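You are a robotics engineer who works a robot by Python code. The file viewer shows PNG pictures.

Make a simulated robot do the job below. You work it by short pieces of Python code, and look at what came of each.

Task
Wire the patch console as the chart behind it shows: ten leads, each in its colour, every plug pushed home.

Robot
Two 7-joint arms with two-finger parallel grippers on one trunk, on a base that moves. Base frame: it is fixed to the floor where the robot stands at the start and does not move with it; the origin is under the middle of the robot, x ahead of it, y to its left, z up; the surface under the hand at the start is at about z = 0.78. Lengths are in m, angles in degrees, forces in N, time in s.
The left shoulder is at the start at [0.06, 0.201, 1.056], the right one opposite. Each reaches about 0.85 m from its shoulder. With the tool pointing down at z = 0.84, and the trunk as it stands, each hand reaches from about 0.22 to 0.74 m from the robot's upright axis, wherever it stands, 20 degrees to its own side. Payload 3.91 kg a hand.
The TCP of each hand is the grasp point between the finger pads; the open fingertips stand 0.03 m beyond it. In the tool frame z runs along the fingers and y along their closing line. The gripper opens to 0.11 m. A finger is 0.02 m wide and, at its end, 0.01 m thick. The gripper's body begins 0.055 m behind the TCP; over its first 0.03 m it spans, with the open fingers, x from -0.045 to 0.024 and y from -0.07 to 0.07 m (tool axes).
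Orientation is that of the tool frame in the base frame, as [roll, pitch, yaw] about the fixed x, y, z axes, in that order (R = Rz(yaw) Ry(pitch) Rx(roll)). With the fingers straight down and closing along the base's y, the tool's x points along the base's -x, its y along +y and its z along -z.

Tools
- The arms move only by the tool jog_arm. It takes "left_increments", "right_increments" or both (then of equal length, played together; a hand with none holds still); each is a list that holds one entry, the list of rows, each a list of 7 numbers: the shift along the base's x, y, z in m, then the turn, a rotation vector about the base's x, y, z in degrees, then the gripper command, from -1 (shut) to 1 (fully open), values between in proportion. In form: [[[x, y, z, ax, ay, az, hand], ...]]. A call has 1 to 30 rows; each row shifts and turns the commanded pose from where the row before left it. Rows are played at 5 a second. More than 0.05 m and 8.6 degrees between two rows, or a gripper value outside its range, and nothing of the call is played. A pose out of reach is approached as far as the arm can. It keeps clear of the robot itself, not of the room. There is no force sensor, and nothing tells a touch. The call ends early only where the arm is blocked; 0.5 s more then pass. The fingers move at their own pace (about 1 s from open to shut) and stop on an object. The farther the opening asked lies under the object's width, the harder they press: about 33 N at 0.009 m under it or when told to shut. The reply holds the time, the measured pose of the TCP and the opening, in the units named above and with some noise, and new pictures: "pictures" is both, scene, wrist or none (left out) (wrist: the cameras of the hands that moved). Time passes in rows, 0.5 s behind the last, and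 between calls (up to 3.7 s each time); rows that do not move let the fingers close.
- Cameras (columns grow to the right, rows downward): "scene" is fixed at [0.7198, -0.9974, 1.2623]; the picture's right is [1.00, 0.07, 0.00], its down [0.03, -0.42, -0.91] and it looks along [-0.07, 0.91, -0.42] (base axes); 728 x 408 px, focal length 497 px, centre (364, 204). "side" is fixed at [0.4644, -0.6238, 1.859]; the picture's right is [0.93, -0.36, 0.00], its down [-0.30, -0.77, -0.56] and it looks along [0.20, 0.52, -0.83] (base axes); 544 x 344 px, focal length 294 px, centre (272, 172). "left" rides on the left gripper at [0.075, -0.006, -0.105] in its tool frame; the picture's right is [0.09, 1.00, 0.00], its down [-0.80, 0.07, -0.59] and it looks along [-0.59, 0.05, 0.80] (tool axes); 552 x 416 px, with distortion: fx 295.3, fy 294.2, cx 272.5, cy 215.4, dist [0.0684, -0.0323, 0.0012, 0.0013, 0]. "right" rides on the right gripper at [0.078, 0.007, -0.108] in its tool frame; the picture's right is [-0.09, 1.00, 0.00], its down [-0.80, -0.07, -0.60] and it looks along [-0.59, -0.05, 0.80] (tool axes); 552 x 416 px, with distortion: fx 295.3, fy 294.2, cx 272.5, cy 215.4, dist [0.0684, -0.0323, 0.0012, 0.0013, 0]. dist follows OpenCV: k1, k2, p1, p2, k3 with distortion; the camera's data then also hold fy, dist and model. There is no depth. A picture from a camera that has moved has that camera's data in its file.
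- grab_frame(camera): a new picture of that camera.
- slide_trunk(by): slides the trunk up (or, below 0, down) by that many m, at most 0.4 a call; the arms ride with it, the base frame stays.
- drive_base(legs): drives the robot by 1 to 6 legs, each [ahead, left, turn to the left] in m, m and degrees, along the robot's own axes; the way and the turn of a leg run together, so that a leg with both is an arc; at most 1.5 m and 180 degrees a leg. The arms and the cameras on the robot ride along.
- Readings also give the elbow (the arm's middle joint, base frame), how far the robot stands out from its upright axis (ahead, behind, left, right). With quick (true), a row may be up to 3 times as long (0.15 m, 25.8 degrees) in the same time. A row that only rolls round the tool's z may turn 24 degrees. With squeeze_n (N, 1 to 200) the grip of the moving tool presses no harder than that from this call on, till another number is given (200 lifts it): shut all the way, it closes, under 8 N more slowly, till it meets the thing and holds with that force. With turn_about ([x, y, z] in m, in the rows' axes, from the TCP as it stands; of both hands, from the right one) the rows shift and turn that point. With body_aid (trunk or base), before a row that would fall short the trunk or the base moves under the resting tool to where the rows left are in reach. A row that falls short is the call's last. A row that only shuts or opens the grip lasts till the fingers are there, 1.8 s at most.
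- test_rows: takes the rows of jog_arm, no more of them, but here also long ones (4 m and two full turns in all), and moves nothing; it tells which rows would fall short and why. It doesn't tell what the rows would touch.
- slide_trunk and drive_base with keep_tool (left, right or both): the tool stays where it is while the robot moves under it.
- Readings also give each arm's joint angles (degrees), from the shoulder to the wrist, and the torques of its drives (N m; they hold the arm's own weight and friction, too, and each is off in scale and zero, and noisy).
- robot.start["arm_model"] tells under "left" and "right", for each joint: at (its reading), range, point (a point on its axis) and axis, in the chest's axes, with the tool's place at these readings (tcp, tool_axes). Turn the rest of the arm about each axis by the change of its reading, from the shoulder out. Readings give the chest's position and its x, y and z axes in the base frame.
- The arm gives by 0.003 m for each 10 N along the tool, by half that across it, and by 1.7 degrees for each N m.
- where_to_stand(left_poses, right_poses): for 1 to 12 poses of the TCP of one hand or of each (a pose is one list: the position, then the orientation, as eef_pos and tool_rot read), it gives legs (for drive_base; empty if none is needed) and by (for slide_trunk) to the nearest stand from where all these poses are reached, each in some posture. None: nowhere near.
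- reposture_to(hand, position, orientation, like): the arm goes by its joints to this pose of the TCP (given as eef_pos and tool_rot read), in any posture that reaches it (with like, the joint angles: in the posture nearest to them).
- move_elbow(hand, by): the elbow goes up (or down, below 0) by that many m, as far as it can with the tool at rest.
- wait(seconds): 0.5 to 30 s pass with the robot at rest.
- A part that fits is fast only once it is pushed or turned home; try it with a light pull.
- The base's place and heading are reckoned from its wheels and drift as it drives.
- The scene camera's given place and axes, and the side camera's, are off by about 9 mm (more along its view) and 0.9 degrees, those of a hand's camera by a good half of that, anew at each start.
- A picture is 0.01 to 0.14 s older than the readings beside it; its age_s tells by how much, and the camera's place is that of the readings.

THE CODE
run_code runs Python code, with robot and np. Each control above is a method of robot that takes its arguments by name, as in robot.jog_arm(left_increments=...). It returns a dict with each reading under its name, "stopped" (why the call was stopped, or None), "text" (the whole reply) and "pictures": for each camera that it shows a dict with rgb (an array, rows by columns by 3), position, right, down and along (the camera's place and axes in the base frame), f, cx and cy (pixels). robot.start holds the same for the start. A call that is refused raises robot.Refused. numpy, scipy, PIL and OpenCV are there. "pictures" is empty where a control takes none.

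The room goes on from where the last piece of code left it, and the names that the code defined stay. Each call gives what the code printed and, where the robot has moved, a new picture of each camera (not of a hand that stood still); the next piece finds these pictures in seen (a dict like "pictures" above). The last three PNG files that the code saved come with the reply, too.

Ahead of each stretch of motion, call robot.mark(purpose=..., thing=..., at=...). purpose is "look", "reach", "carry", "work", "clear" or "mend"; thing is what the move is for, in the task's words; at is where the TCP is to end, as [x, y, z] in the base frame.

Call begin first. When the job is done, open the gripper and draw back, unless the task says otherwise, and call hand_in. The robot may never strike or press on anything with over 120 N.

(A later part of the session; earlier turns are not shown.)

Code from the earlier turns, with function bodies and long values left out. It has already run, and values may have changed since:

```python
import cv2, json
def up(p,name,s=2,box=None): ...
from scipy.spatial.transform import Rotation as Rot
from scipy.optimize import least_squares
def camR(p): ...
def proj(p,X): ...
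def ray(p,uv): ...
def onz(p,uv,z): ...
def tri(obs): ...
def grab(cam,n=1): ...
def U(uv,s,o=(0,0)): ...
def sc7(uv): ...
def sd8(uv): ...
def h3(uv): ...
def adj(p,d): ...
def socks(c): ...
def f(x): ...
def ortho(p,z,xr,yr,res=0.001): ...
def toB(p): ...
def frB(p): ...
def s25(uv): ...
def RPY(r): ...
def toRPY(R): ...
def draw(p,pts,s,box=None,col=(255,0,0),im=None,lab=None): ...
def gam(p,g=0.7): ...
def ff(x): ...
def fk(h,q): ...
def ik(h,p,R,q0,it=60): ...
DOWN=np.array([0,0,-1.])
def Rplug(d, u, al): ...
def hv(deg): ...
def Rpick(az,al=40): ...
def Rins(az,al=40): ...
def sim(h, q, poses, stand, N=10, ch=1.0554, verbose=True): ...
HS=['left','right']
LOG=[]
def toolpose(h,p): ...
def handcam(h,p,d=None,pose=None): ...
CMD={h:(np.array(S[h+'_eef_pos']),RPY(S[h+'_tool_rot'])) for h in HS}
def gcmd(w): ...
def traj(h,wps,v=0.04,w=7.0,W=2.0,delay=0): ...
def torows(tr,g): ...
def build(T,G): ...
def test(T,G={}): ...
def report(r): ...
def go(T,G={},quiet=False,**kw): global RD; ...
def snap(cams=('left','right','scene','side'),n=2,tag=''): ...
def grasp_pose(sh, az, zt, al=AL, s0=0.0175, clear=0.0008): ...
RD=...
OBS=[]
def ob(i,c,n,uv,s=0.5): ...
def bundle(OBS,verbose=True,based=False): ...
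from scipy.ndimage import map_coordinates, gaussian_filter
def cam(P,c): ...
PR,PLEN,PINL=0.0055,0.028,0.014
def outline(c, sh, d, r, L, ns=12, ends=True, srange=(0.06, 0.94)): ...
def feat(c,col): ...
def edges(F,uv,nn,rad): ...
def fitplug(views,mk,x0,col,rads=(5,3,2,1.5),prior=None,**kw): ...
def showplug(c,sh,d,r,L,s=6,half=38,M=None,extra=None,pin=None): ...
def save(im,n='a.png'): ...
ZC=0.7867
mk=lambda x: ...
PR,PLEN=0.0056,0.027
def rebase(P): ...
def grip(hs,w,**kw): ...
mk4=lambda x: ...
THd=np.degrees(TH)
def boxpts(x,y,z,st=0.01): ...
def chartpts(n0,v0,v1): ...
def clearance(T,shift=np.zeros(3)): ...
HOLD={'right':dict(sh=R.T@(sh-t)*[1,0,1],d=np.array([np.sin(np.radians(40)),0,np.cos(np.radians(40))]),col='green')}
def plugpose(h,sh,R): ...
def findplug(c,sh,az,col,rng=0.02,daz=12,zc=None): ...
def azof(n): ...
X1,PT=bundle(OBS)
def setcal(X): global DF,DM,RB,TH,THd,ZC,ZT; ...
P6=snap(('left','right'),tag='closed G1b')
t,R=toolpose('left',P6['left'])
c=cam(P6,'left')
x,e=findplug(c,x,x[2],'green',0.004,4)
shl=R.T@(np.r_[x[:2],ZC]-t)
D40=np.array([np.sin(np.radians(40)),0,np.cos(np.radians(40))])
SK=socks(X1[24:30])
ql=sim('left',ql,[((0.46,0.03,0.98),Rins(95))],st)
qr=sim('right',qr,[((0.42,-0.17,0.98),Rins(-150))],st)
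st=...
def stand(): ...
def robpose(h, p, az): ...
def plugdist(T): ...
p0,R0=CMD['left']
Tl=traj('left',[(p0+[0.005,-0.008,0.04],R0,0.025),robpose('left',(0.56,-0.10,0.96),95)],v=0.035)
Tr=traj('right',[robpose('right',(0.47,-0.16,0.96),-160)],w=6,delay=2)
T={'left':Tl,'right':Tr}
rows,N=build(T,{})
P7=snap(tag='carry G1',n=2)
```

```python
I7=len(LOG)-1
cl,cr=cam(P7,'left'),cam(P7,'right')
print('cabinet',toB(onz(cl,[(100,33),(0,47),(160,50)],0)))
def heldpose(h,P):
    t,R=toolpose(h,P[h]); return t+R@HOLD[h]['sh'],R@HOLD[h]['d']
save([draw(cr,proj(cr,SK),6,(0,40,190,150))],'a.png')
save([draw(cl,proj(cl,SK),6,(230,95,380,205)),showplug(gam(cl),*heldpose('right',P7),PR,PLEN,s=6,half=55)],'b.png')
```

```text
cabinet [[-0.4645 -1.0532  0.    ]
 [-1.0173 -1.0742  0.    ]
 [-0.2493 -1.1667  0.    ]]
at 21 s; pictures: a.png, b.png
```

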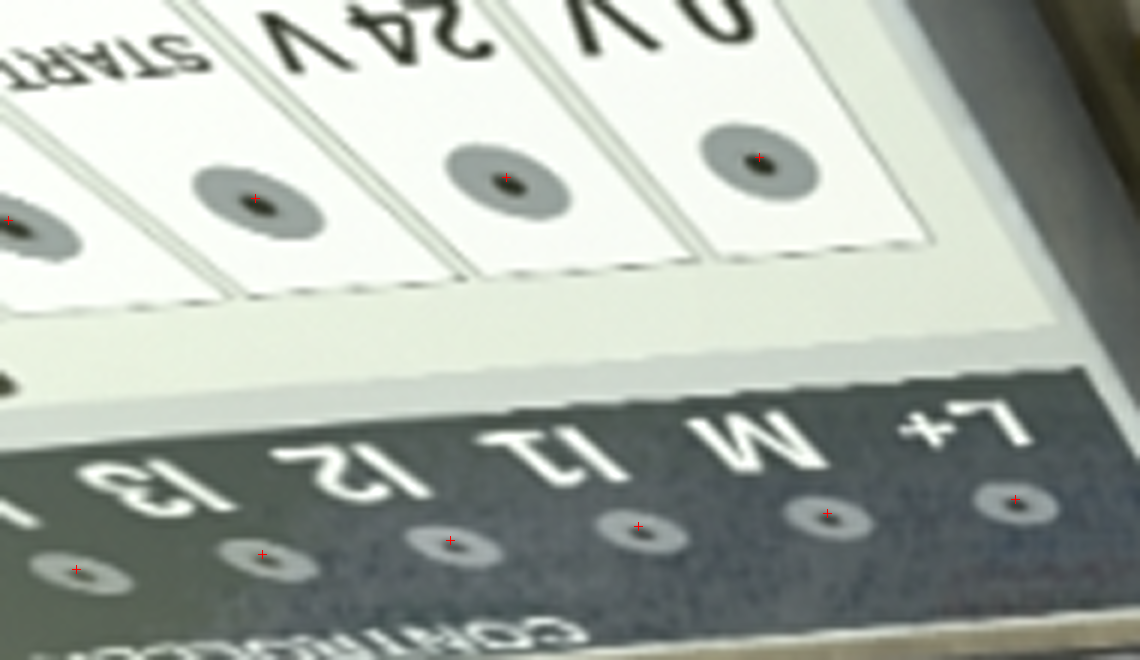

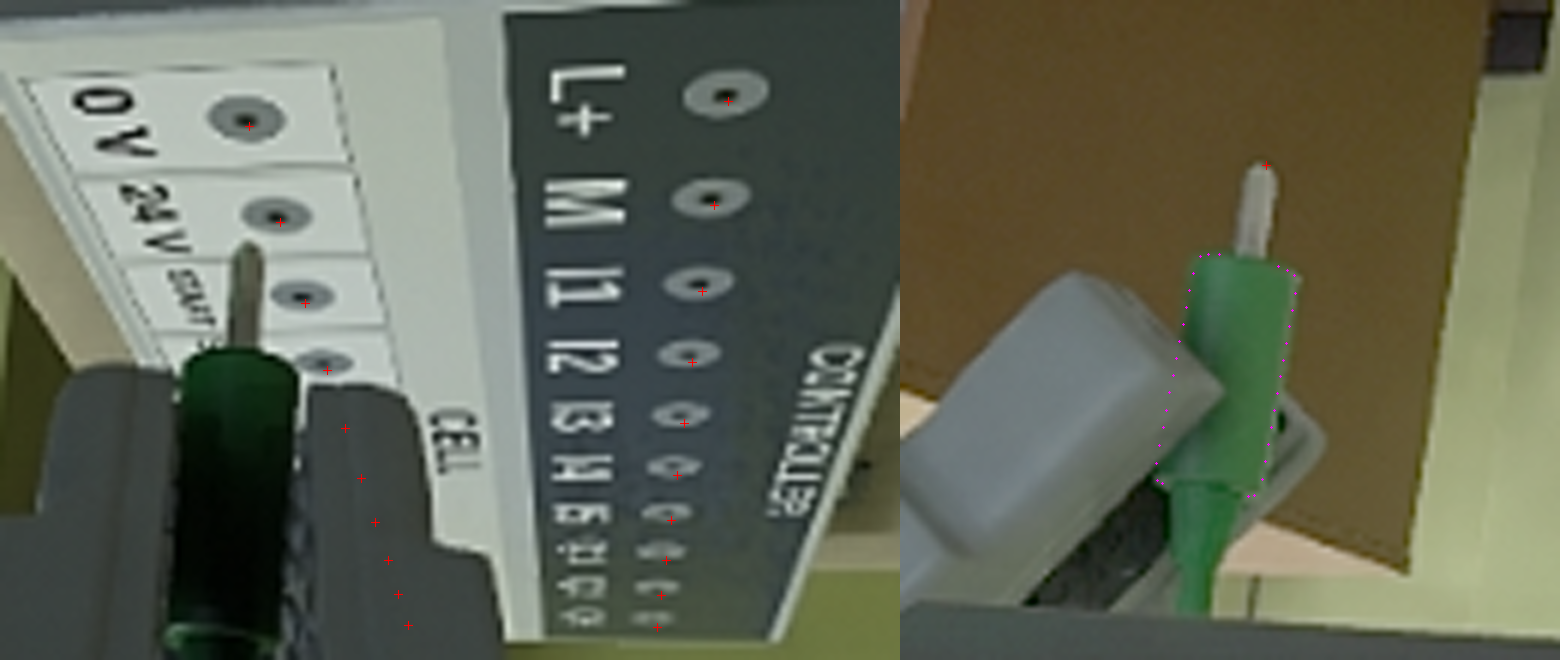

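```python
RS=0.0082
ANG=np.linspace(0,2*np.pi,20,endpoint=False); CIR=np.c_[np.cos(ANG),np.sin(ANG),0*ANG]
def gray(c): return c['rgb'].astype(np.float32).mean(2)
def inimg(c,X,m=8):
    X=np.atleast_2d(X); uv=proj(c,X); H,W=c['rgb'].shape[:2]; cc=(X-c['position'])@camR(c).T
    return (cc[:,2]>0.03)&(np.hypot(cc[:,0],cc[:,1])<1.25*cc[:,2])&(uv[:,0]>m)&(uv[:,0]<W-m)&(uv[:,1]>m)&(uv[:,1]<H-m)
def samp(F,uv): return map_coordinates(F,[uv[...,1],uv[...,0]],order=1,mode='nearest')
def ringscore(c,F,Sx,ids):
    sg=np.where(np.array(ids)>=10,1,-1)[:,None]
    a=samp(F,proj(c,(Sx[:,None]+CIR[None,::2]*RS*.65).reshape(-1,3))).reshape(len(ids),-1)
    b=samp(F,proj(c,(Sx[:,None]+CIR[None,::2]*RS*1.35).reshape(-1,3))).reshape(len(ids),-1)
    o=samp(F,proj(c,Sx))
    return np.clip(np.percentile(sg*(a-b),15,axis=1),0,40)+np.clip(np.percentile(a,15,axis=1)-o,0,30)
def coarse(c,rng=0.012,st=0.0015):
    ids=np.where(inimg(c,SK))[0]; F=gaussian_filter(gray(c),0.6); best=(-1,None)
    for dx in np.arange(-rng,rng+1e-6,st):
        for dy in np.arange(-rng,rng+1e-6,st):
            s=ringscore(c,F,SK[ids]+[dx,dy,0],ids).sum()
            if s>best[0]: best=(s,np.array([dx,dy,0]))
    return best[1]
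def rings(c,off=np.zeros(3),skip=(),dbg=False):
    G=gray(c); out={}
    for k in np.where(inimg(c,SK+off))[0]:
        if k in skip: continue
        F=G if k>=10 else -G; X=SK[k]+off; uv=proj(c,X+CIR*RS); nn=proj(c,X+CIR*RS+np.c_[-CIR[:,1],CIR[:,0],0*ANG]*1e-4)-uv
        nn=nn[:,::-1]*[1,-1]; nn/=np.linalg.norm(nn,axis=1)[:,None]; m=proj(c,X)[0]; nn*=np.sign(((uv-m)*nn).sum(1))[:,None]
        minor=((uv-m)*nn).sum(1).min()
        if minor<1.9: continue
        x0,y0=np.maximum(m.astype(int)-40,0); Fc=F[y0:y0+80,x0:x0+80]; o=np.array([x0,y0]); d=np.zeros(3)
        for rad in (min(3,minor*.8),1.5):
            e,g=edges(Fc,uv+d[:2]-o,nn,rad); A_=np.c_[nn,np.ones(len(nn))]; b=((e+o-uv)*nn).sum(1); w=np.clip(g/max(np.percentile(g,70),1e-3),0.02,1)
            ww=w.copy()
            for it in range(5):
                d=np.linalg.lstsq(np.r_[A_*ww[:,None],[[0,0,1.5]]],np.r_[b*ww,0],rcond=None)[0]; res=b-A_@d; ww=w/np.sqrt(1+(res/.25)**2)
        good=((np.abs(res)<.45)&(g>4)&(w>.3)).mean()
        if dbg: print(k,d.round(2),round(good,2),round(np.median(g),1),round(minor,1))
        if good>=.75 and abs(d[2])<.7: out[int(k)]=m+d[:2]
    return out
for h,c in [('left',cl),('right',cr)]:
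    rg=rings(c,dbg=True)
    for k in rg: ob(I7,h,'S%d'%k,rg[k],.25)
X1,PT=bundle(OBS); setcal(X1); SK=socks(X1[24:30])
```

```text
0 [-0.44 -1.1  -0.08] 1.0 59.3 3.7
1 [-0.55 -1.1  -0.08] 1.0 50.0 3.0
2 [-0.47 -1.13 -0.07] 1.0 48.4 2.6
3 [-0.55 -1.27 -0.18] 0.9 56.9 2.2
10 [-0.47 -1.27 -0.17] 1.0 44.4 3.9
11 [-0.49 -1.25 -0.15] 1.0 42.1 3.2
12 [-0.63 -1.24 -0.15] 1.0 42.4 2.7
13 [-0.55 -1.39 -0.14] 1.0 44.4 2.3
14 [-0.51 -1.32 -0.1 ] 1.0 42.6 1.9
0 [ 0.18  0.96 -0.21] 1.0 56.2 5.7
1 [ 0.38  0.9  -0.21] 1.0 56.2 5.4
2 [ 0.66  0.99 -0.22] 1.0 56.8 5.0
10 [ 0.21  0.81 -0.13] 1.0 42.3 3.5
11 [ 0.33  0.84 -0.11] 1.0 38.6 3.3
12 [ 0.53  0.91 -0.09] 1.0 39.0 3.1
13 [ 0.78  0.96 -0.12] 1.0 40.2 3.0
14 [ 0.93  0.95 -0.05] 1.0 43.2 2.8
15 [ 0.86  0.88 -0.07] 1.0 40.9 2.7
rms 0.6505456875008848
[[-0.006  -0.0008  0.0019 -0.0049  0.001   0.0032]
 [-0.0012  0.0011 -0.0118  0.0164  0.0076 -0.0114]
 [ 0.0072  0.0016 -0.0154  0.0014 -0.0075  0.0008]
 [ 0.0031 -0.0073 -0.0073 -0.0045 -0.0013  0.0077]]
[ 0.5781 -0.2632  0.8261  0.3397  0.0386  0.0954  0.7873  0.0096  0.0009  0.0299] 
 [0.0003 0.0003 0.0003 0.0009 0.0001 0.0002 0.0005 0.0001 0.0001 0.0003]
[0.0003 0.0002 0.0005 0.001  0.0009 0.0011 0.0003 0.0002 0.0004 0.001  0.0012 0.0007]
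[]
at 21 s; pictures: none, as the robot has not moved
```

```python
def drive(n,v,hd=0.,**kw):
    global RD
    o,h0=stand(); tgt=frB([n,v,0]); th=np.radians(THd+hd-h0)
    D=(Rot.from_euler('z',-h0,degrees=True).as_matrix()@(tgt-o))[:2]
    V=np.eye(2) if abs(th)<1e-6 else np.array([[np.sin(th),np.cos(th)-1],[1-np.cos(th),np.sin(th)]])/th
    d=np.linalg.solve(V,D); leg=[float(d[0]),float(d[1]),float(np.degrees(th)) if abs(np.degrees(th))>.4 else 0.]
    r=robot.drive_base(legs=[leg],**kw); RD=r
    o1,h1=stand(); Rz=Rot.from_euler('z',h1-h0,degrees=True).as_matrix()
    for h in HS: CMD[h]=(o1+Rz@(CMD[h][0]-o),Rz@CMD[h][1])
    global STAND; STAND+=1
    print('leg',np.round(leg,3),'t',r['time'],'stopped',r['stopped'],'at',toB(o1),round(h1-THd,2)); report(r)
    if r['stopped']: print(r['text']); raise RuntimeError('drive stopped')
STAND=0
_snap=snap
def snap(cams=('left','right','scene','side'),n=2,tag=''):
    P=_snap(cams,n,tag); P['stand']=STAND; return P
robot.mark(purpose='carry',thing='first green lead (LAMP to Q3)',at=list(map(float,SK[19]+[0,0,0.16])))
drive(-0.02,-0.62)
P8=snap(tag='at console G1',n=2)
for h in HS:
    c=cam(P8,h); off=coarse(c,0.018,0.002); print(h,toB(off),list(rings(c,off)))
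```

```text
leg [ 0.086 -0.618 19.366] t 24.5 stopped None at [-0.0209 -0.6004  0.    ] -0.67
left err mm [-1.   4.  -2.2] deg [0.1 0.1 0.5] gap 0.0107 q [  5.  58.  45.  76. -27.  48. -49.]
right err mm [-2.5  0.8 -1. ] deg [-0.2  0.1  0.3] gap 0.0105 q [-33.  12. -30. 129.  -4.   4. -18.]
left [ 0.0006 -0.0044  0.    ] [8, 9, 18, 19]
right [ 0.0012 -0.0026  0.    ] [2, 3, 4, 5, 6, 10, 11, 12, 13, 14, 15, 16, 17, 18, 19]
at 25 s; pictures: scene, right, left, side
```

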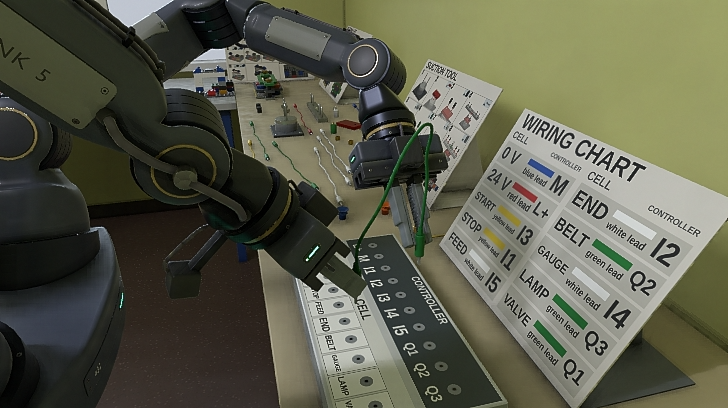

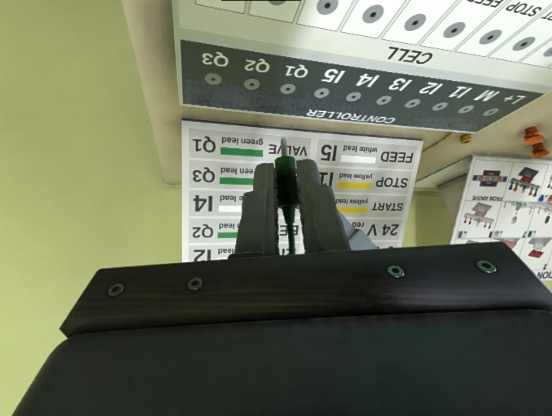

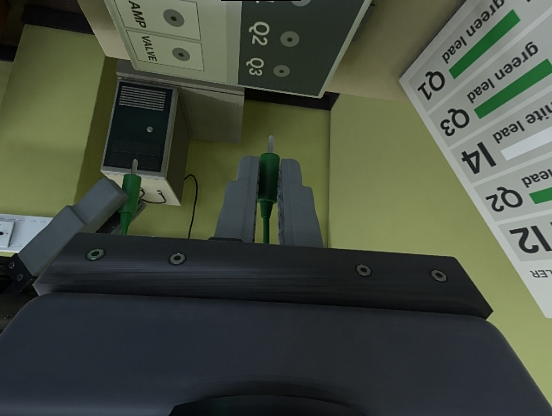

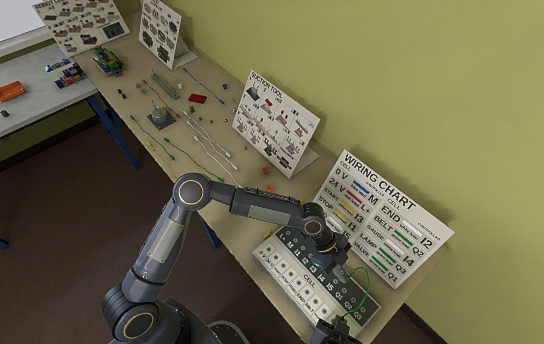

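```python
USED=set(); OFF={h:np.zeros(3) for h in HS}
def locate(P,h,search=0.0,verbose=True):
    t,R=toolpose(h,P[h]); c=handcam(h,P[h])
    off=coarse(c,search,0.002) if search else -OFF[h]
    def mkpose(x): return t+x[:3],Rot.from_rotvec(x[3:]).as_matrix()@R
    x=np.r_[-off,0,0,0]
    for it in range(2):
        rg=rings(handcam(h,P[h],pose=mkpose(x)),skip=USED); ids=list(rg); uv=np.array([rg[k] for k in ids]).reshape(-1,2)
        if not ids: print(h,'no sockets'); break
        f=lambda x:np.r_[((proj(handcam(h,P[h],pose=mkpose(x)),SK[ids])-uv)/.15).ravel(),x/[.01,.01,.0015,.004,.004,.015]]
        s=least_squares(f,x,x_scale=.001,loss='soft_l1'); x=s.x
    if ids:
        sd_=np.sqrt(np.diag(np.linalg.inv(s.jac.T@s.jac)))
        if verbose: print(h,'n',len(ids),'rms px',round(np.sqrt(np.mean(s.fun[:-6]**2))*.15,2),'shift mm',(toB(x[:3])*1e3).round(1),'deg',np.degrees(toB(x[3:])).round(2),'sd',(sd_[:3]*1e3).round(1))
    OFF[h]=x[:3].copy(); P['true_'+h]=mkpose(x); P['rings_'+h]=rg
    return mkpose(x)
def tcam(P,h): return handcam(h,P[h],pose=P['true_'+h])
def tip(P,h):
    t,R=P['true_'+h]; return t+R@(HOLD[h]['sh']+HOLD[h]['d']*PINL)
def aim(P,h,k,above,az):
    # commanded pose that puts the pin's tip this far above socket k, plug upright
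    R=Rins(az+THd); d=R@HOLD[h]['d']; ax=np.cross(d,DOWN); R=Rot.from_rotvec(ax).as_matrix()@R
    t=SK[k]+[0,0,above]-R@(HOLD[h]['sh']+HOLD[h]['d']*PINL)
    t0,R0=P['true_'+h]
    return CMD[h][0]+(t-t0), R@R0.T@CMD[h][1]
rebase(P8)
for h in HS: locate(P8,h,0.012); print(toB(tip(P8,h)))
AZ={'left':92,'right':-163}; TG={'left':19,'right':8}
T={h:traj(h,[(aim(P8,h,TG[h],0.03,AZ[h])+(0.03,)),aim(P8,h,TG[h],0.008,AZ[h])+(0.012,)]) for h in HS}
clearance(T); rows,N=build(T,{}); print(N,robot.test_rows(**{h+'_increments':[rows[h]] for h in rows})['text'])
```

```text
left n 4 rms px 0.02 shift mm [-1.   4.6  0.2] deg [ 0.09 -0.03 -0.09] sd [0.7 0.5 0.4]
[ 0.5366 -0.699   0.9441]
right n 15 rms px 0.06 shift mm [ 0.   6.4 -1.4] deg [-0.26 -0.16 -0.46] sd [0.2 0.1 0.2]
[ 0.445  -0.7571  0.9448]
{'hands': (0.051, 9), 'l-console': (0.067, 9)}
9 every row is in reach
at 25 s; pictures: scene, side
```

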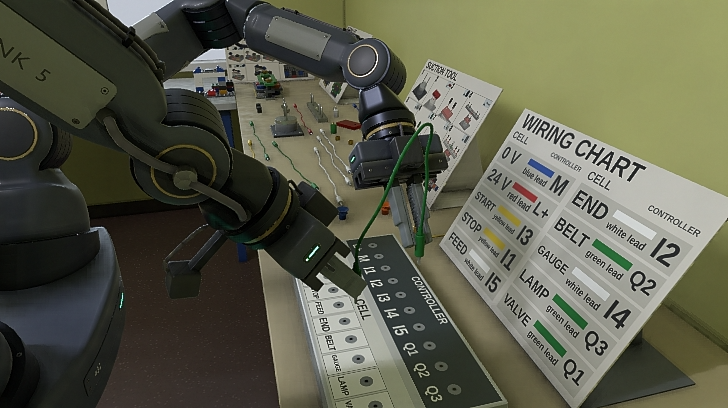

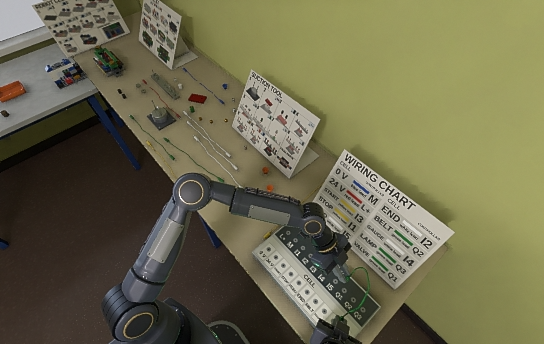

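```python
robot.mark(purpose='carry',thing='first green lead (LAMP to Q3)',at=list(map(float,T['left'][-1][0])))
go(T)
P9=snap(tag='hover G1',n=3)
def tiperr(P,h): return toB(tip(P,h)-SK[TG[h]])*1e3
def heldtrue(P,h):
    t,R=P['true_'+h]; return t+R@HOLD[h]['sh'],R@HOLD[h]['d']
def sheet(P,name='a.png',s=5,half=38):
    rows=[]
    for h in HS:
        if 'true_'+h not in P: continue
        sh,d=heldtrue(P,h); ims=[]
        for cn in [h,HS[1-HS.index(h)],'scene']:
            c=cam(P,cn) if cn=='scene' else (tcam(P,cn) if 'true_'+cn in P else None)
            if c is None or not inimg(c,sh)[0]: ims.append(np.zeros((2*half*s,2*half*s,3),np.uint8)); continue
            ims.append(showplug(c,sh,d,PR,PLEN,s=s,half=half,extra=SK[TG[h]][None],ctr=sh+d*.004))
        rows.append(np.hstack(ims))
    save(np.vstack(rows),name)
def showplug(c,sh,d,r,L,s=6,half=38,extra=None,ctr=None):
    m=proj(c,sh-d*0.008 if ctr is None else ctr)[0].round().astype(int); H,W=c['rgb'].shape[:2]
    x0=int(np.clip(m[0]-half,0,W-2*half)); y0=int(np.clip(m[1]-half,0,H-2*half)); box=(x0,y0,x0+2*half,y0+2*half)
    im=draw(gam(c,.8),[],s,box)
    for uv in outline(c,sh,d,r,L)[0]: cv2.circle(im,tuple(int(round(a)) for a in (uv-box[:2]+.5)*s-.5),1,(255,0,255),-1)
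    im=draw(c,proj(c,[sh+d*PINL]),s,box,im=im)
    if extra is not None: im=draw(c,proj(c,extra),s,box,col=(0,255,255),im=im)
    return im
for h in HS: locate(P9,h,0.004); print(list(P9['rings_'+h]),'tip err',tiperr(P9,h).round(1),'axis',toB(heldtrue(P9,h)[1]))
sheet(P9,s=6)
```

```text
t 26.7 9 rows
left err mm [ 0.1 -0.3  0.4] deg [ 0.2 -0.2 -0.1] gap 0.0107 q [ -4.  77.  40.  62. -31.  42. -53.]
right err mm [-0.7 -0.5 -1.4] deg [0.1 0.1 0.1] gap 0.0105 q [-12.  33. -14. 131.  -7. -21. -16.]
left n 4 rms px 0.02 shift mm [-1.7  5.1  1.2] deg [ 0.07 -0.08 -0.13] sd [0.2 0.2 0.1]
[8, 9, 18, 19] tip err [-0.2  0.6  9.8] axis [ 0.0043  0.0022 -1.    ]
right n 12 rms px 0.11 shift mm [1.4 6.3 0.7] deg [-0.24 -0.01 -0.56] sd [0.1 0.1 0.1]
[3, 4, 5, 6, 7, 8, 9, 13, 14, 15, 16, 19] tip err [ 0.1 -0.5  9.1] axis [-0.0022  0.0021 -1.    ]
at 27 s; pictures: scene, right, left, side, a.png
```

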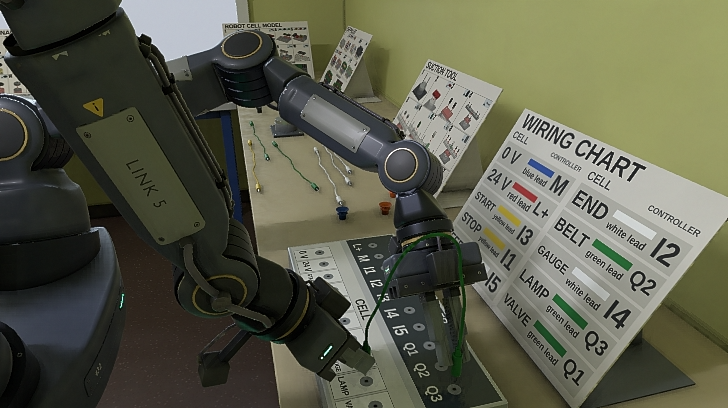

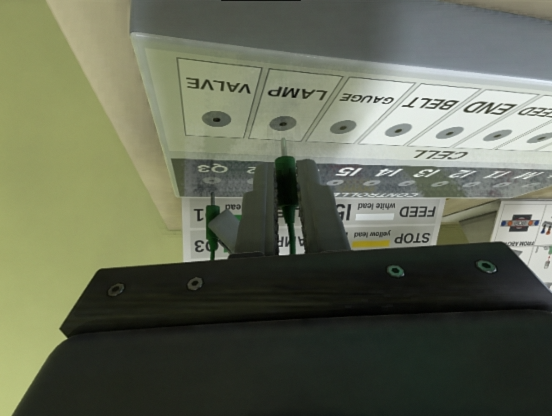

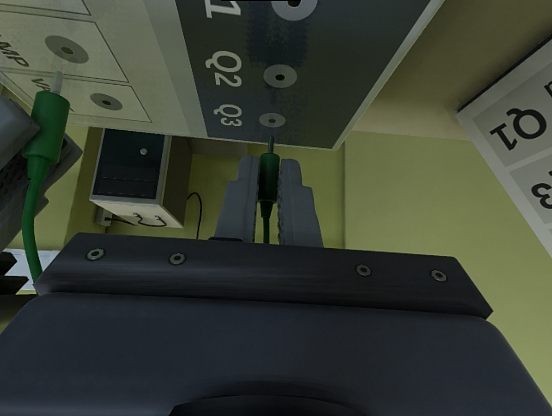

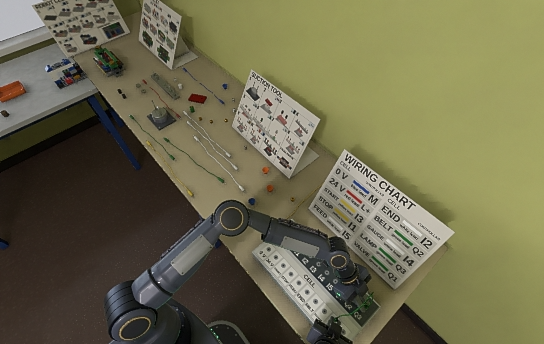

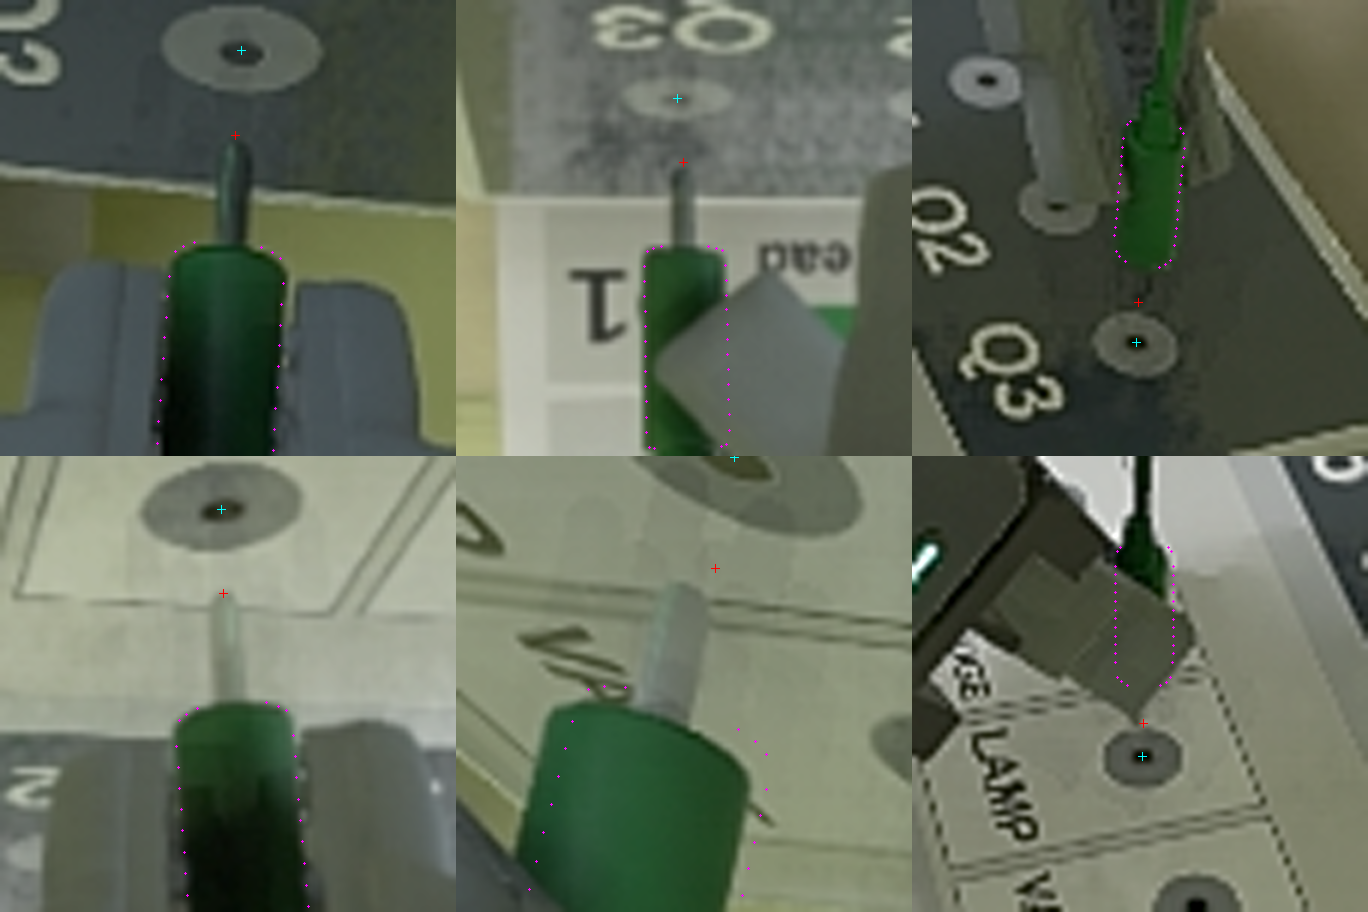

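```python
def outline3(c,sh,d,r,L,ns=12):
    o=np.array(c['position']); w=(o-sh)-((o-sh)@d)*d; D=np.linalg.norm(w); w/=D; e=np.cross(d,w); ph=np.arccos(r/D); P=[]
    for sg in (1,-1):
        n=np.cos(ph)*w+sg*np.sin(ph)*e
        for s in np.linspace(.06,.94,ns): P.append(sh-d*s*L+r*n)
    for ctr,dd,angs in [(sh,d,(35,50,65)),(sh-d*L,-d,(55,68))]:
        vis=(o-ctr)@dd>0
        for a in angs:
            for sg in (1,-1): P.append(ctr+r*((-1 if vis else 1)*np.cos(np.radians(a))*w+sg*np.sin(np.radians(a))*e))
    return np.array(P)
def occluded(o,X,pose):
    t,R=pose; o=R.T@(o-t); X=(X-t)@R; D=X-o; occ=np.zeros(len(X),bool)
    for lo,hi in [((-.0115,.0066,-.06),(.0115,.017,.0315)),((-.0115,-.017,-.06),(.0115,-.0066,.0315)),((-.0125,.0066,-.06),(.0125,.024,.013)),((-.0125,-.024,-.06),(.0125,-.0066,.013)),((-.026,-.068,-.11),(.026,.068,-.053))]:
        with np.errstate(divide='ignore',invalid='ignore'):
            a=(np.array(lo)-o)/D; b=(np.array(hi)-o)/D
        t0=np.minimum(a,b).max(1); t1=np.maximum(a,b).min(1); occ|=(t0<t1)&(t0<1)&(t1>0)
    return occ
def refine(P,h,use=None,verbose=True):
    t,R=P['true_'+h]; H=HOLD[h]; sh0=H.get('sh0',H['sh']).copy(); H['sh0']=sh0; d0=H.get('d0',H['d']).copy(); H['d0']=d0
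    mk_=lambda x:(t+R@(sh0+x[:3]),R@Rot.from_rotvec([x[4],x[3],0]).as_matrix()@d0,PR,PLEN)
    use=use or [c for c in HS if 'true_'+c in P]; V=[tcam(P,c) if c in HS else cam(P,c) for c in use]
    x=np.zeros(5); Fs=[feat(c,H['col']) for c in V]; ok=[]
    for c in V:
        X=outline3(c,*mk_(x)); m=inimg(c,X,4)
        for g in HS:
            if 'true_'+g in P: m&=~occluded(c['position'],X,P['true_'+g])
        ok.append(m)
    for rad in (1.6e-3,1e-3,.6e-3):
        M=[]
        for c,F,m in zip(V,Fs,ok):
            uv,nn=outline(c,*mk_(x)); px=c['f']/np.linalg.norm(mk_(x)[0]-c['position'])
            e,g=edges(F,uv,nn,max(1.5,rad*px*1.3)); M.append((e,nn,m*np.clip(g/max(np.percentile(g,70),1e-3),0.02,1)/max(1,px/2000)))
        f=lambda x:np.concatenate([((outline(c,*mk_(x))[0]-e)*nn).sum(1)*w/.6 for c,(e,nn,w) in zip(V,M)]+[x/[.001,.0004,.001,.04,.012]])
        s=least_squares(f,x,loss='soft_l1',x_scale='jac'); x=s.x
    H['sh']=sh0+x[:3]; H['d']=Rot.from_rotvec([x[4],x[3],0]).as_matrix()@d0
    if verbose: print(h,'seat mm',(H['sh']*1e3).round(1),'change',(x[:3]*1e3).round(1),'tilt',np.degrees(x[3:]).round(1),'pts',[int(m.sum()) for m in ok],'rms',round(np.sqrt(np.mean(s.fun**2))*.6,2))
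for h in HS: refine(P9,h); print('tip err',tiperr(P9,h).round(1))
sheet(P9,s=5)
```

```text
left seat mm [ 5.  -0.  39.9] change [-0.6 -0.  -0.4] tilt [ 0.3 -0.2] pts [34, 18] rms 0.18
tip err [-0.1  0.5 10.5]
right seat mm [ 6.  -0.  38.8] change [ 0.7 -0.  -2.2] tilt [ 1.5 -0.5] pts [27, 34] rms 0.25
tip err [-2.1 -1.1 10.4]
at 27 s; pictures: a.png
```

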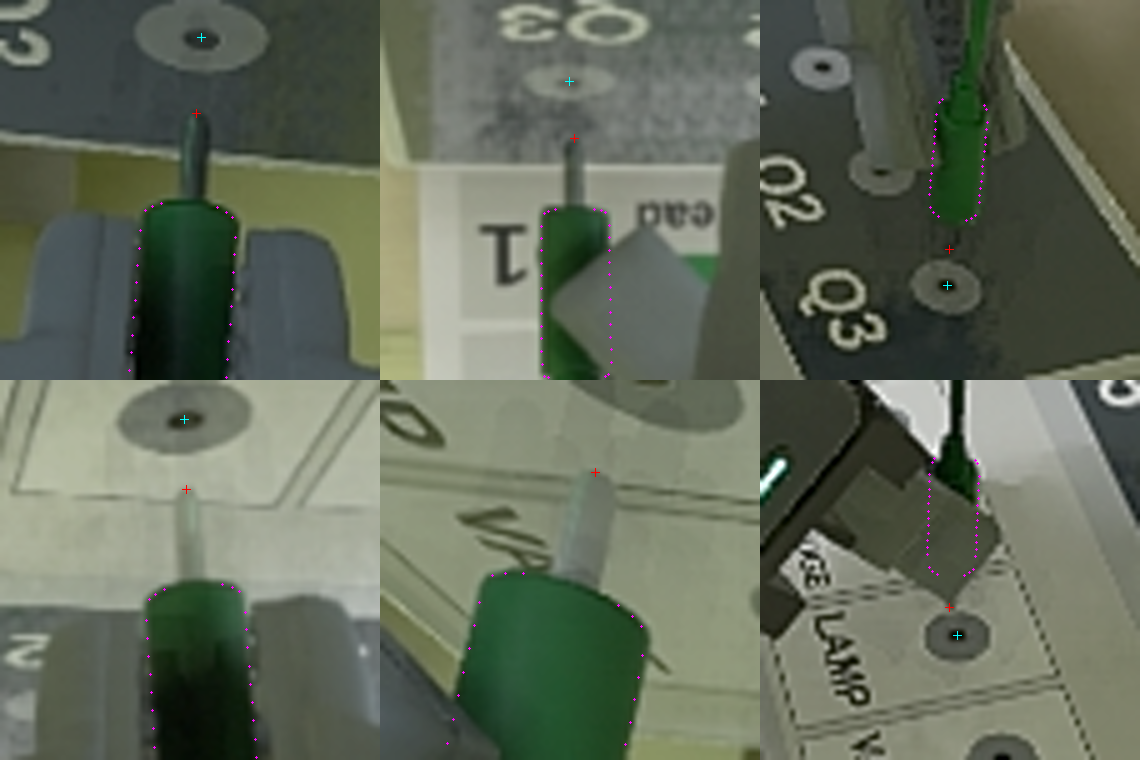

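```python
T={h:traj(h,[aim(P9,h,TG[h],0.0015,AZ[h])+(0.005,)]) for h in HS}
robot.mark(purpose='carry',thing='first green lead (LAMP to Q3)',at=list(map(float,T['left'][-1][0])))
go(T)
P10=snap(('left','right','scene'),tag='mouth G1',n=3)
for h in HS: locate(P10,h)
for h in HS: refine(P10,h); print(list(P10['rings_'+h]),'tip err',tiperr(P10,h).round(1),'axis',toB(heldtrue(P10,h)[1]))
sheet(P10,s=5)
```

```text
t 28.1 4 rows
left err mm [ 0.   1.8 -0.2] deg [ 0.1  0.2 -0.1] gap 0.0107 q [ -4.  78.  40.  61. -30.  42. -54.]
right err mm [ 1.3 -0.1  0. ] deg [-0.  -0.1 -0.1] gap 0.0105 q [-11.  36. -14. 131.  -7. -26. -16.]
left n 5 rms px 0.05 shift mm [-0.8  4.1  1.8] deg [ 0.19 -0.09 -0.06] sd [0.1 0.1 0.1]
right n 9 rms px 0.08 shift mm [1.2 5.1 0.5] deg [-0.2  -0.03 -0.51] sd [0.2 0.1 0.1]
left seat mm [ 5.  -0.1 39.8] change [-0.6 -0.1 -0.5] tilt [ 0.1 -0.1] pts [34, 17] rms 0.18
[8, 9, 17, 18, 19] tip err [0.1 0.9 0.6] axis [-0.0076  0.0014 -1.    ]
right seat mm [ 5.9 -0.  38.9] change [ 0.5 -0.  -2.1] tilt [ 1.2 -0.3] pts [27, 34] rms 0.23
[4, 5, 6, 7, 8, 9, 14, 15, 19] tip err [ 0.1 -0.3  1.2] axis [ 0.0043 -0.001  -1.    ]
at 28 s; pictures: scene, right, left, side, a.png
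```

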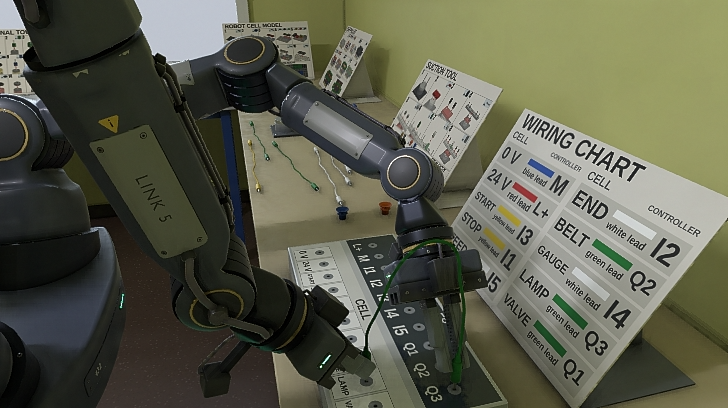

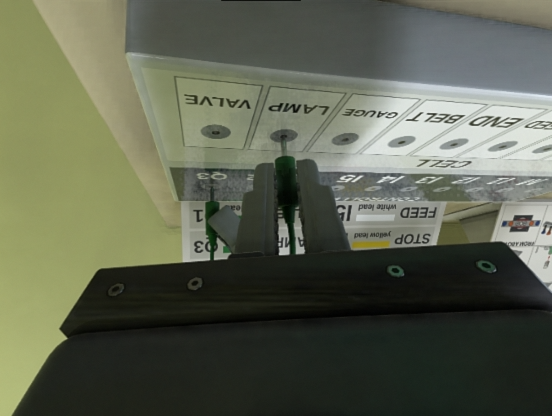

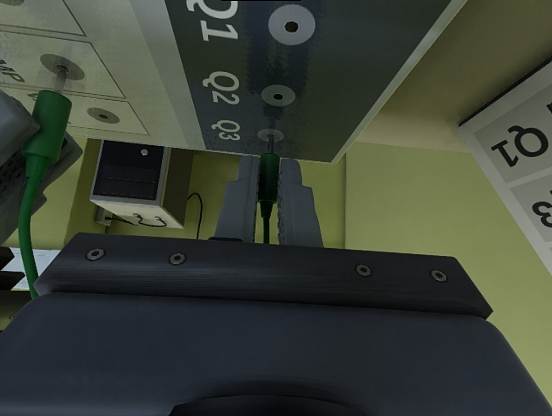

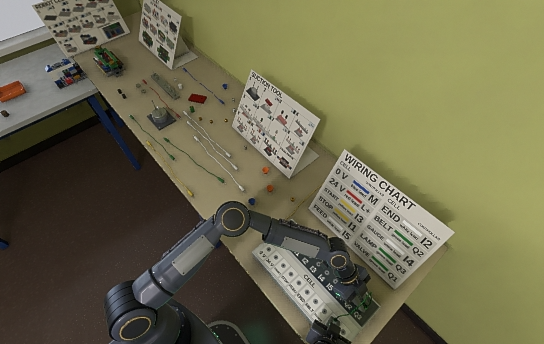

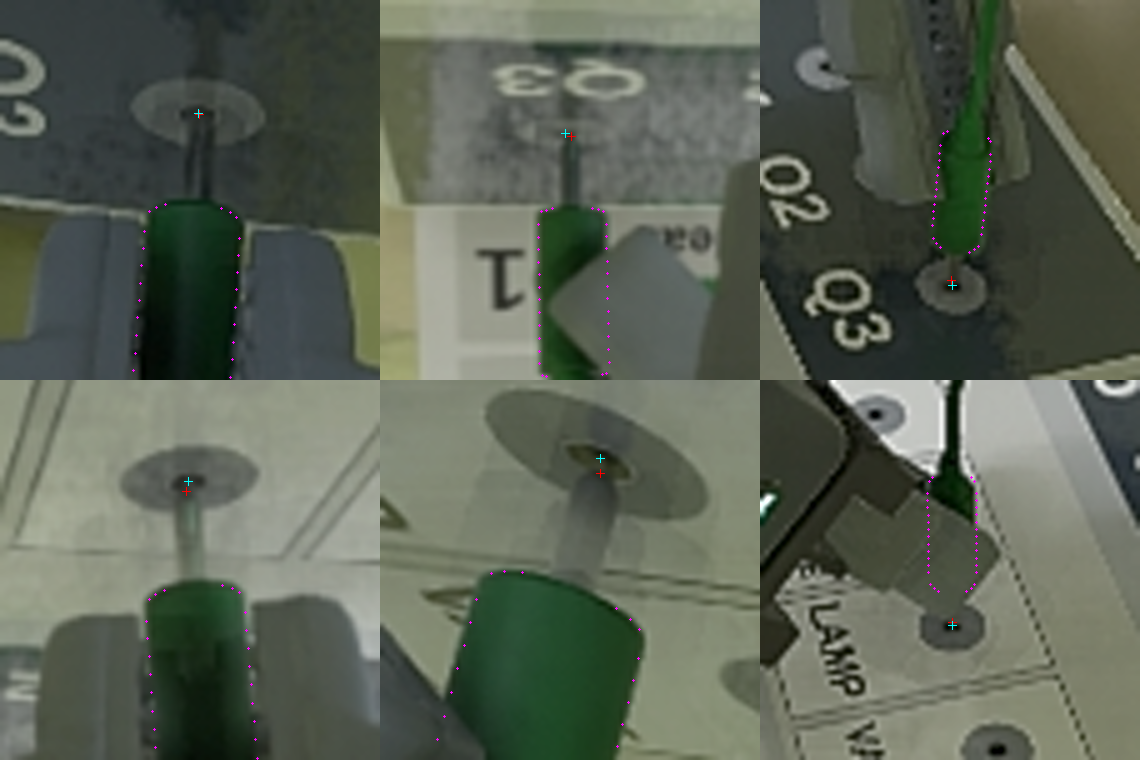

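```python
def force(h,r0,r1=None):
    r1=r1 or RD; pp,RR,pts,axs=fk(h,r1[h+'_joint angles']); X=pp+RR@HOLD[h]['sh']
    J=np.cross(axs,X-pts); dt=np.array(r1[h+'_joint torques'])-r0[h+'_joint torques']; w=1/np.array([.6,.6,.4,.4,.15,.15,.1])
    F=np.linalg.lstsq(J*w[:,None],dt*w,rcond=None)[0]; return F.round(1)
FREE=P10['rd']
def down(P,h,depth,v=0.005):
    e=tip(P,h)-SK[TG[h]]; p,R=CMD[h]; e[:2]=np.clip(e[:2],-.003,.003)
    return traj(h,[(p-[e[0],e[1],0.002],R,0.002),(p-[e[0],e[1],e[2]+depth],R,v)],W=1)
T={h:down(P10,h,PINL+0.002) for h in HS}
robot.mark(purpose='work',thing='push the first green lead home in LAMP and Q3',at=list(map(float,T['left'][-1][0])))
go(T)
USED|={8,19}
P11=snap(('left','right','scene'),tag='pushed G1',n=3)
for h in HS: locate(P11,h)
for h in HS: refine(P11,h); print('tip err',tiperr(P11,h).round(1),'axis',toB(heldtrue(P11,h)[1]),'F',force(h,FREE))
sheet(P11,s=5)
```

```text
t 29.7 6 rows
left err mm [-0.3  1.7  3.6] deg [-0.3 -0.2  0. ] gap 0.0107 q [ -3.  80.  40.  60. -30.  41. -55.]
right err mm [-0.1 -0.   1.8] deg [ 0.2 -0.4 -0.1] gap 0.0105 q [-10.  39. -14. 131.  -7. -29. -16.]
left n 3 rms px 0.03 shift mm [-0.9  2.7  0.8] deg [ 0.1  -0.   -0.07] sd [0.1 0.3 0.2]
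right n 5 rms px 0.04 shift mm [1.6 5.5 0.2] deg [-0.22  0.02 -0.44] sd [0.3 0.1 0.2]
left seat mm [ 5.  -0.  39.7] change [-0.6 -0.  -0.6] tilt [0.1 0.1] pts [34, 17] rms 0.19
tip err [ -0.2  -0.5 -11.9] axis [-0.0093 -0.0085 -0.9999] F [ 1.7 -2.4 -7.5]
right seat mm [ 5.9  0.1 38.8] change [ 0.6  0.1 -2.2] tilt [ 1.2 -0.5] pts [27, 34] rms 0.24
tip err [  0.2   0.2 -13.1] axis [ 0.0113 -0.0015 -0.9999] F [-0.5  3.1 -6.1]
at 30 s; pictures: scene, right, left, side, a.png
```

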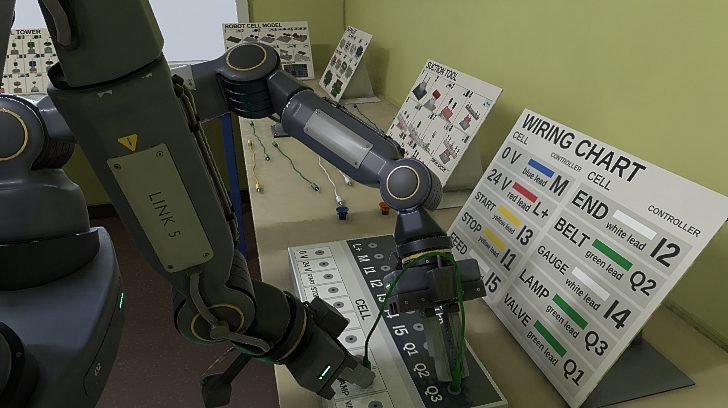

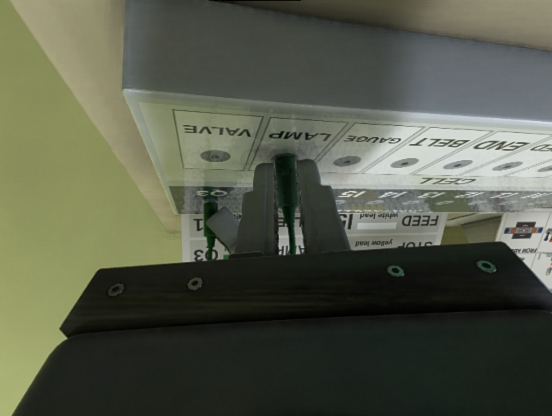

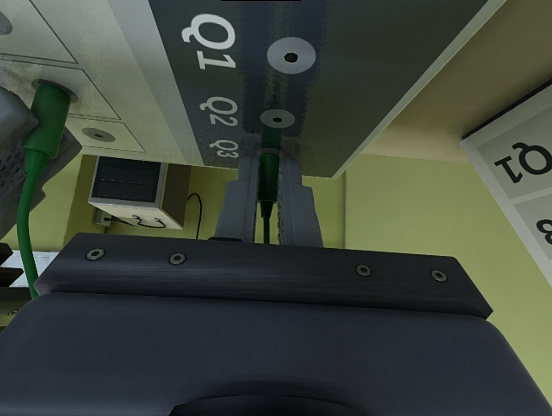

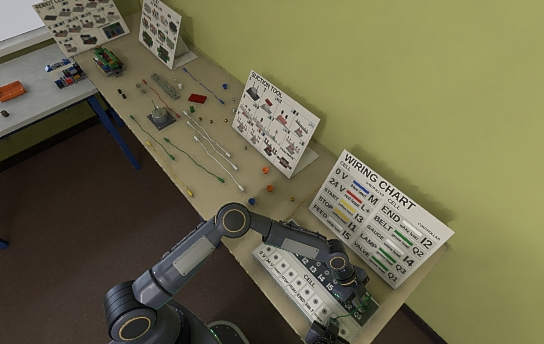

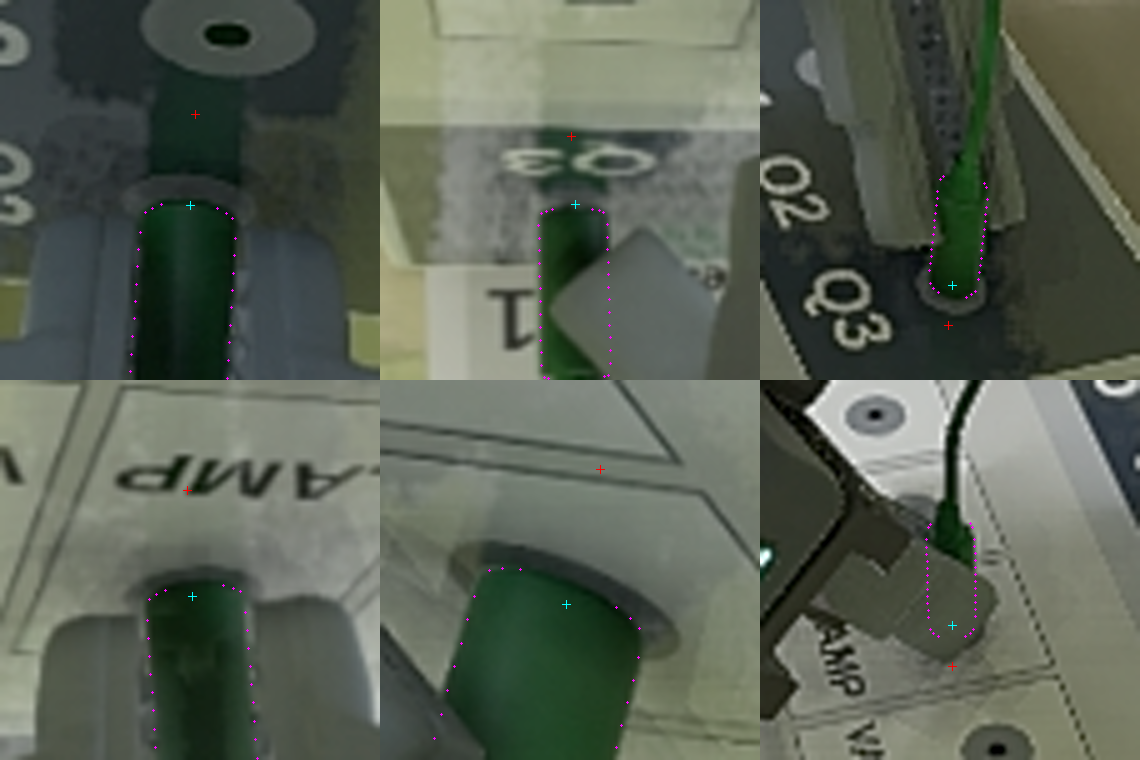

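```python
T={'left':traj('left',[(CMD['left'][0]-[0,0,0.006],CMD['left'][1],0.004)],W=1),'right':traj('right',[(CMD['right'][0]-[0,0,0.005],CMD['right'][1],0.004)],W=1)}
go(T)
P12=snap(('left','right','scene'),tag='pushed more G1',n=3)
for h in HS: locate(P12,h)
for h in HS: refine(P12,h); print('tip err',tiperr(P12,h).round(1),'axis',toB(heldtrue(P12,h)[1]),'F',force(h,FREE))
sheet(P12,s=5)
```

```text
t 30.4 3 rows
left err mm [-0.4  2.5  7.3] deg [-0.6 -0.4  0.1] gap 0.0107 q [ -3.  80.  41.  60. -30.  41. -55.]
right err mm [-0.6 -0.4  5.3] deg [ 0.4 -0.7  0.1] gap 0.0105 q [ -9.  40. -14. 131.  -8. -30. -16.]
left n 1 rms px 0.0 shift mm [-3.2 -3.   0.2] deg [-0.    0.01  0.03] sd [0.9 4.  1.4]
right n 5 rms px 0.05 shift mm [1.  5.8 0.4] deg [-0.22  0.01 -0.51] sd [0.3 0.1 0.2]
left seat mm [ 4.9 -0.2 39.9] change [-0.7 -0.2 -0.4] tilt [-2.1  0.1] pts [34, 17] rms 0.26
tip err [ -3.   -7.1 -16.3] axis [-0.0074 -0.0553 -0.9984] F [  2.4  -0.3 -12.6]
right seat mm [ 5.1  0.1 40.2] change [-0.3  0.1 -0.8] tilt [ 0.7 -0.2] pts [27, 34] rms 0.17
tip err [  1.9   0.8 -14.1] axis [ 0.0293  0.0004 -0.9996] F [  1.3   3.  -16.7]
at 30 s; pictures: scene, side, a.png
```

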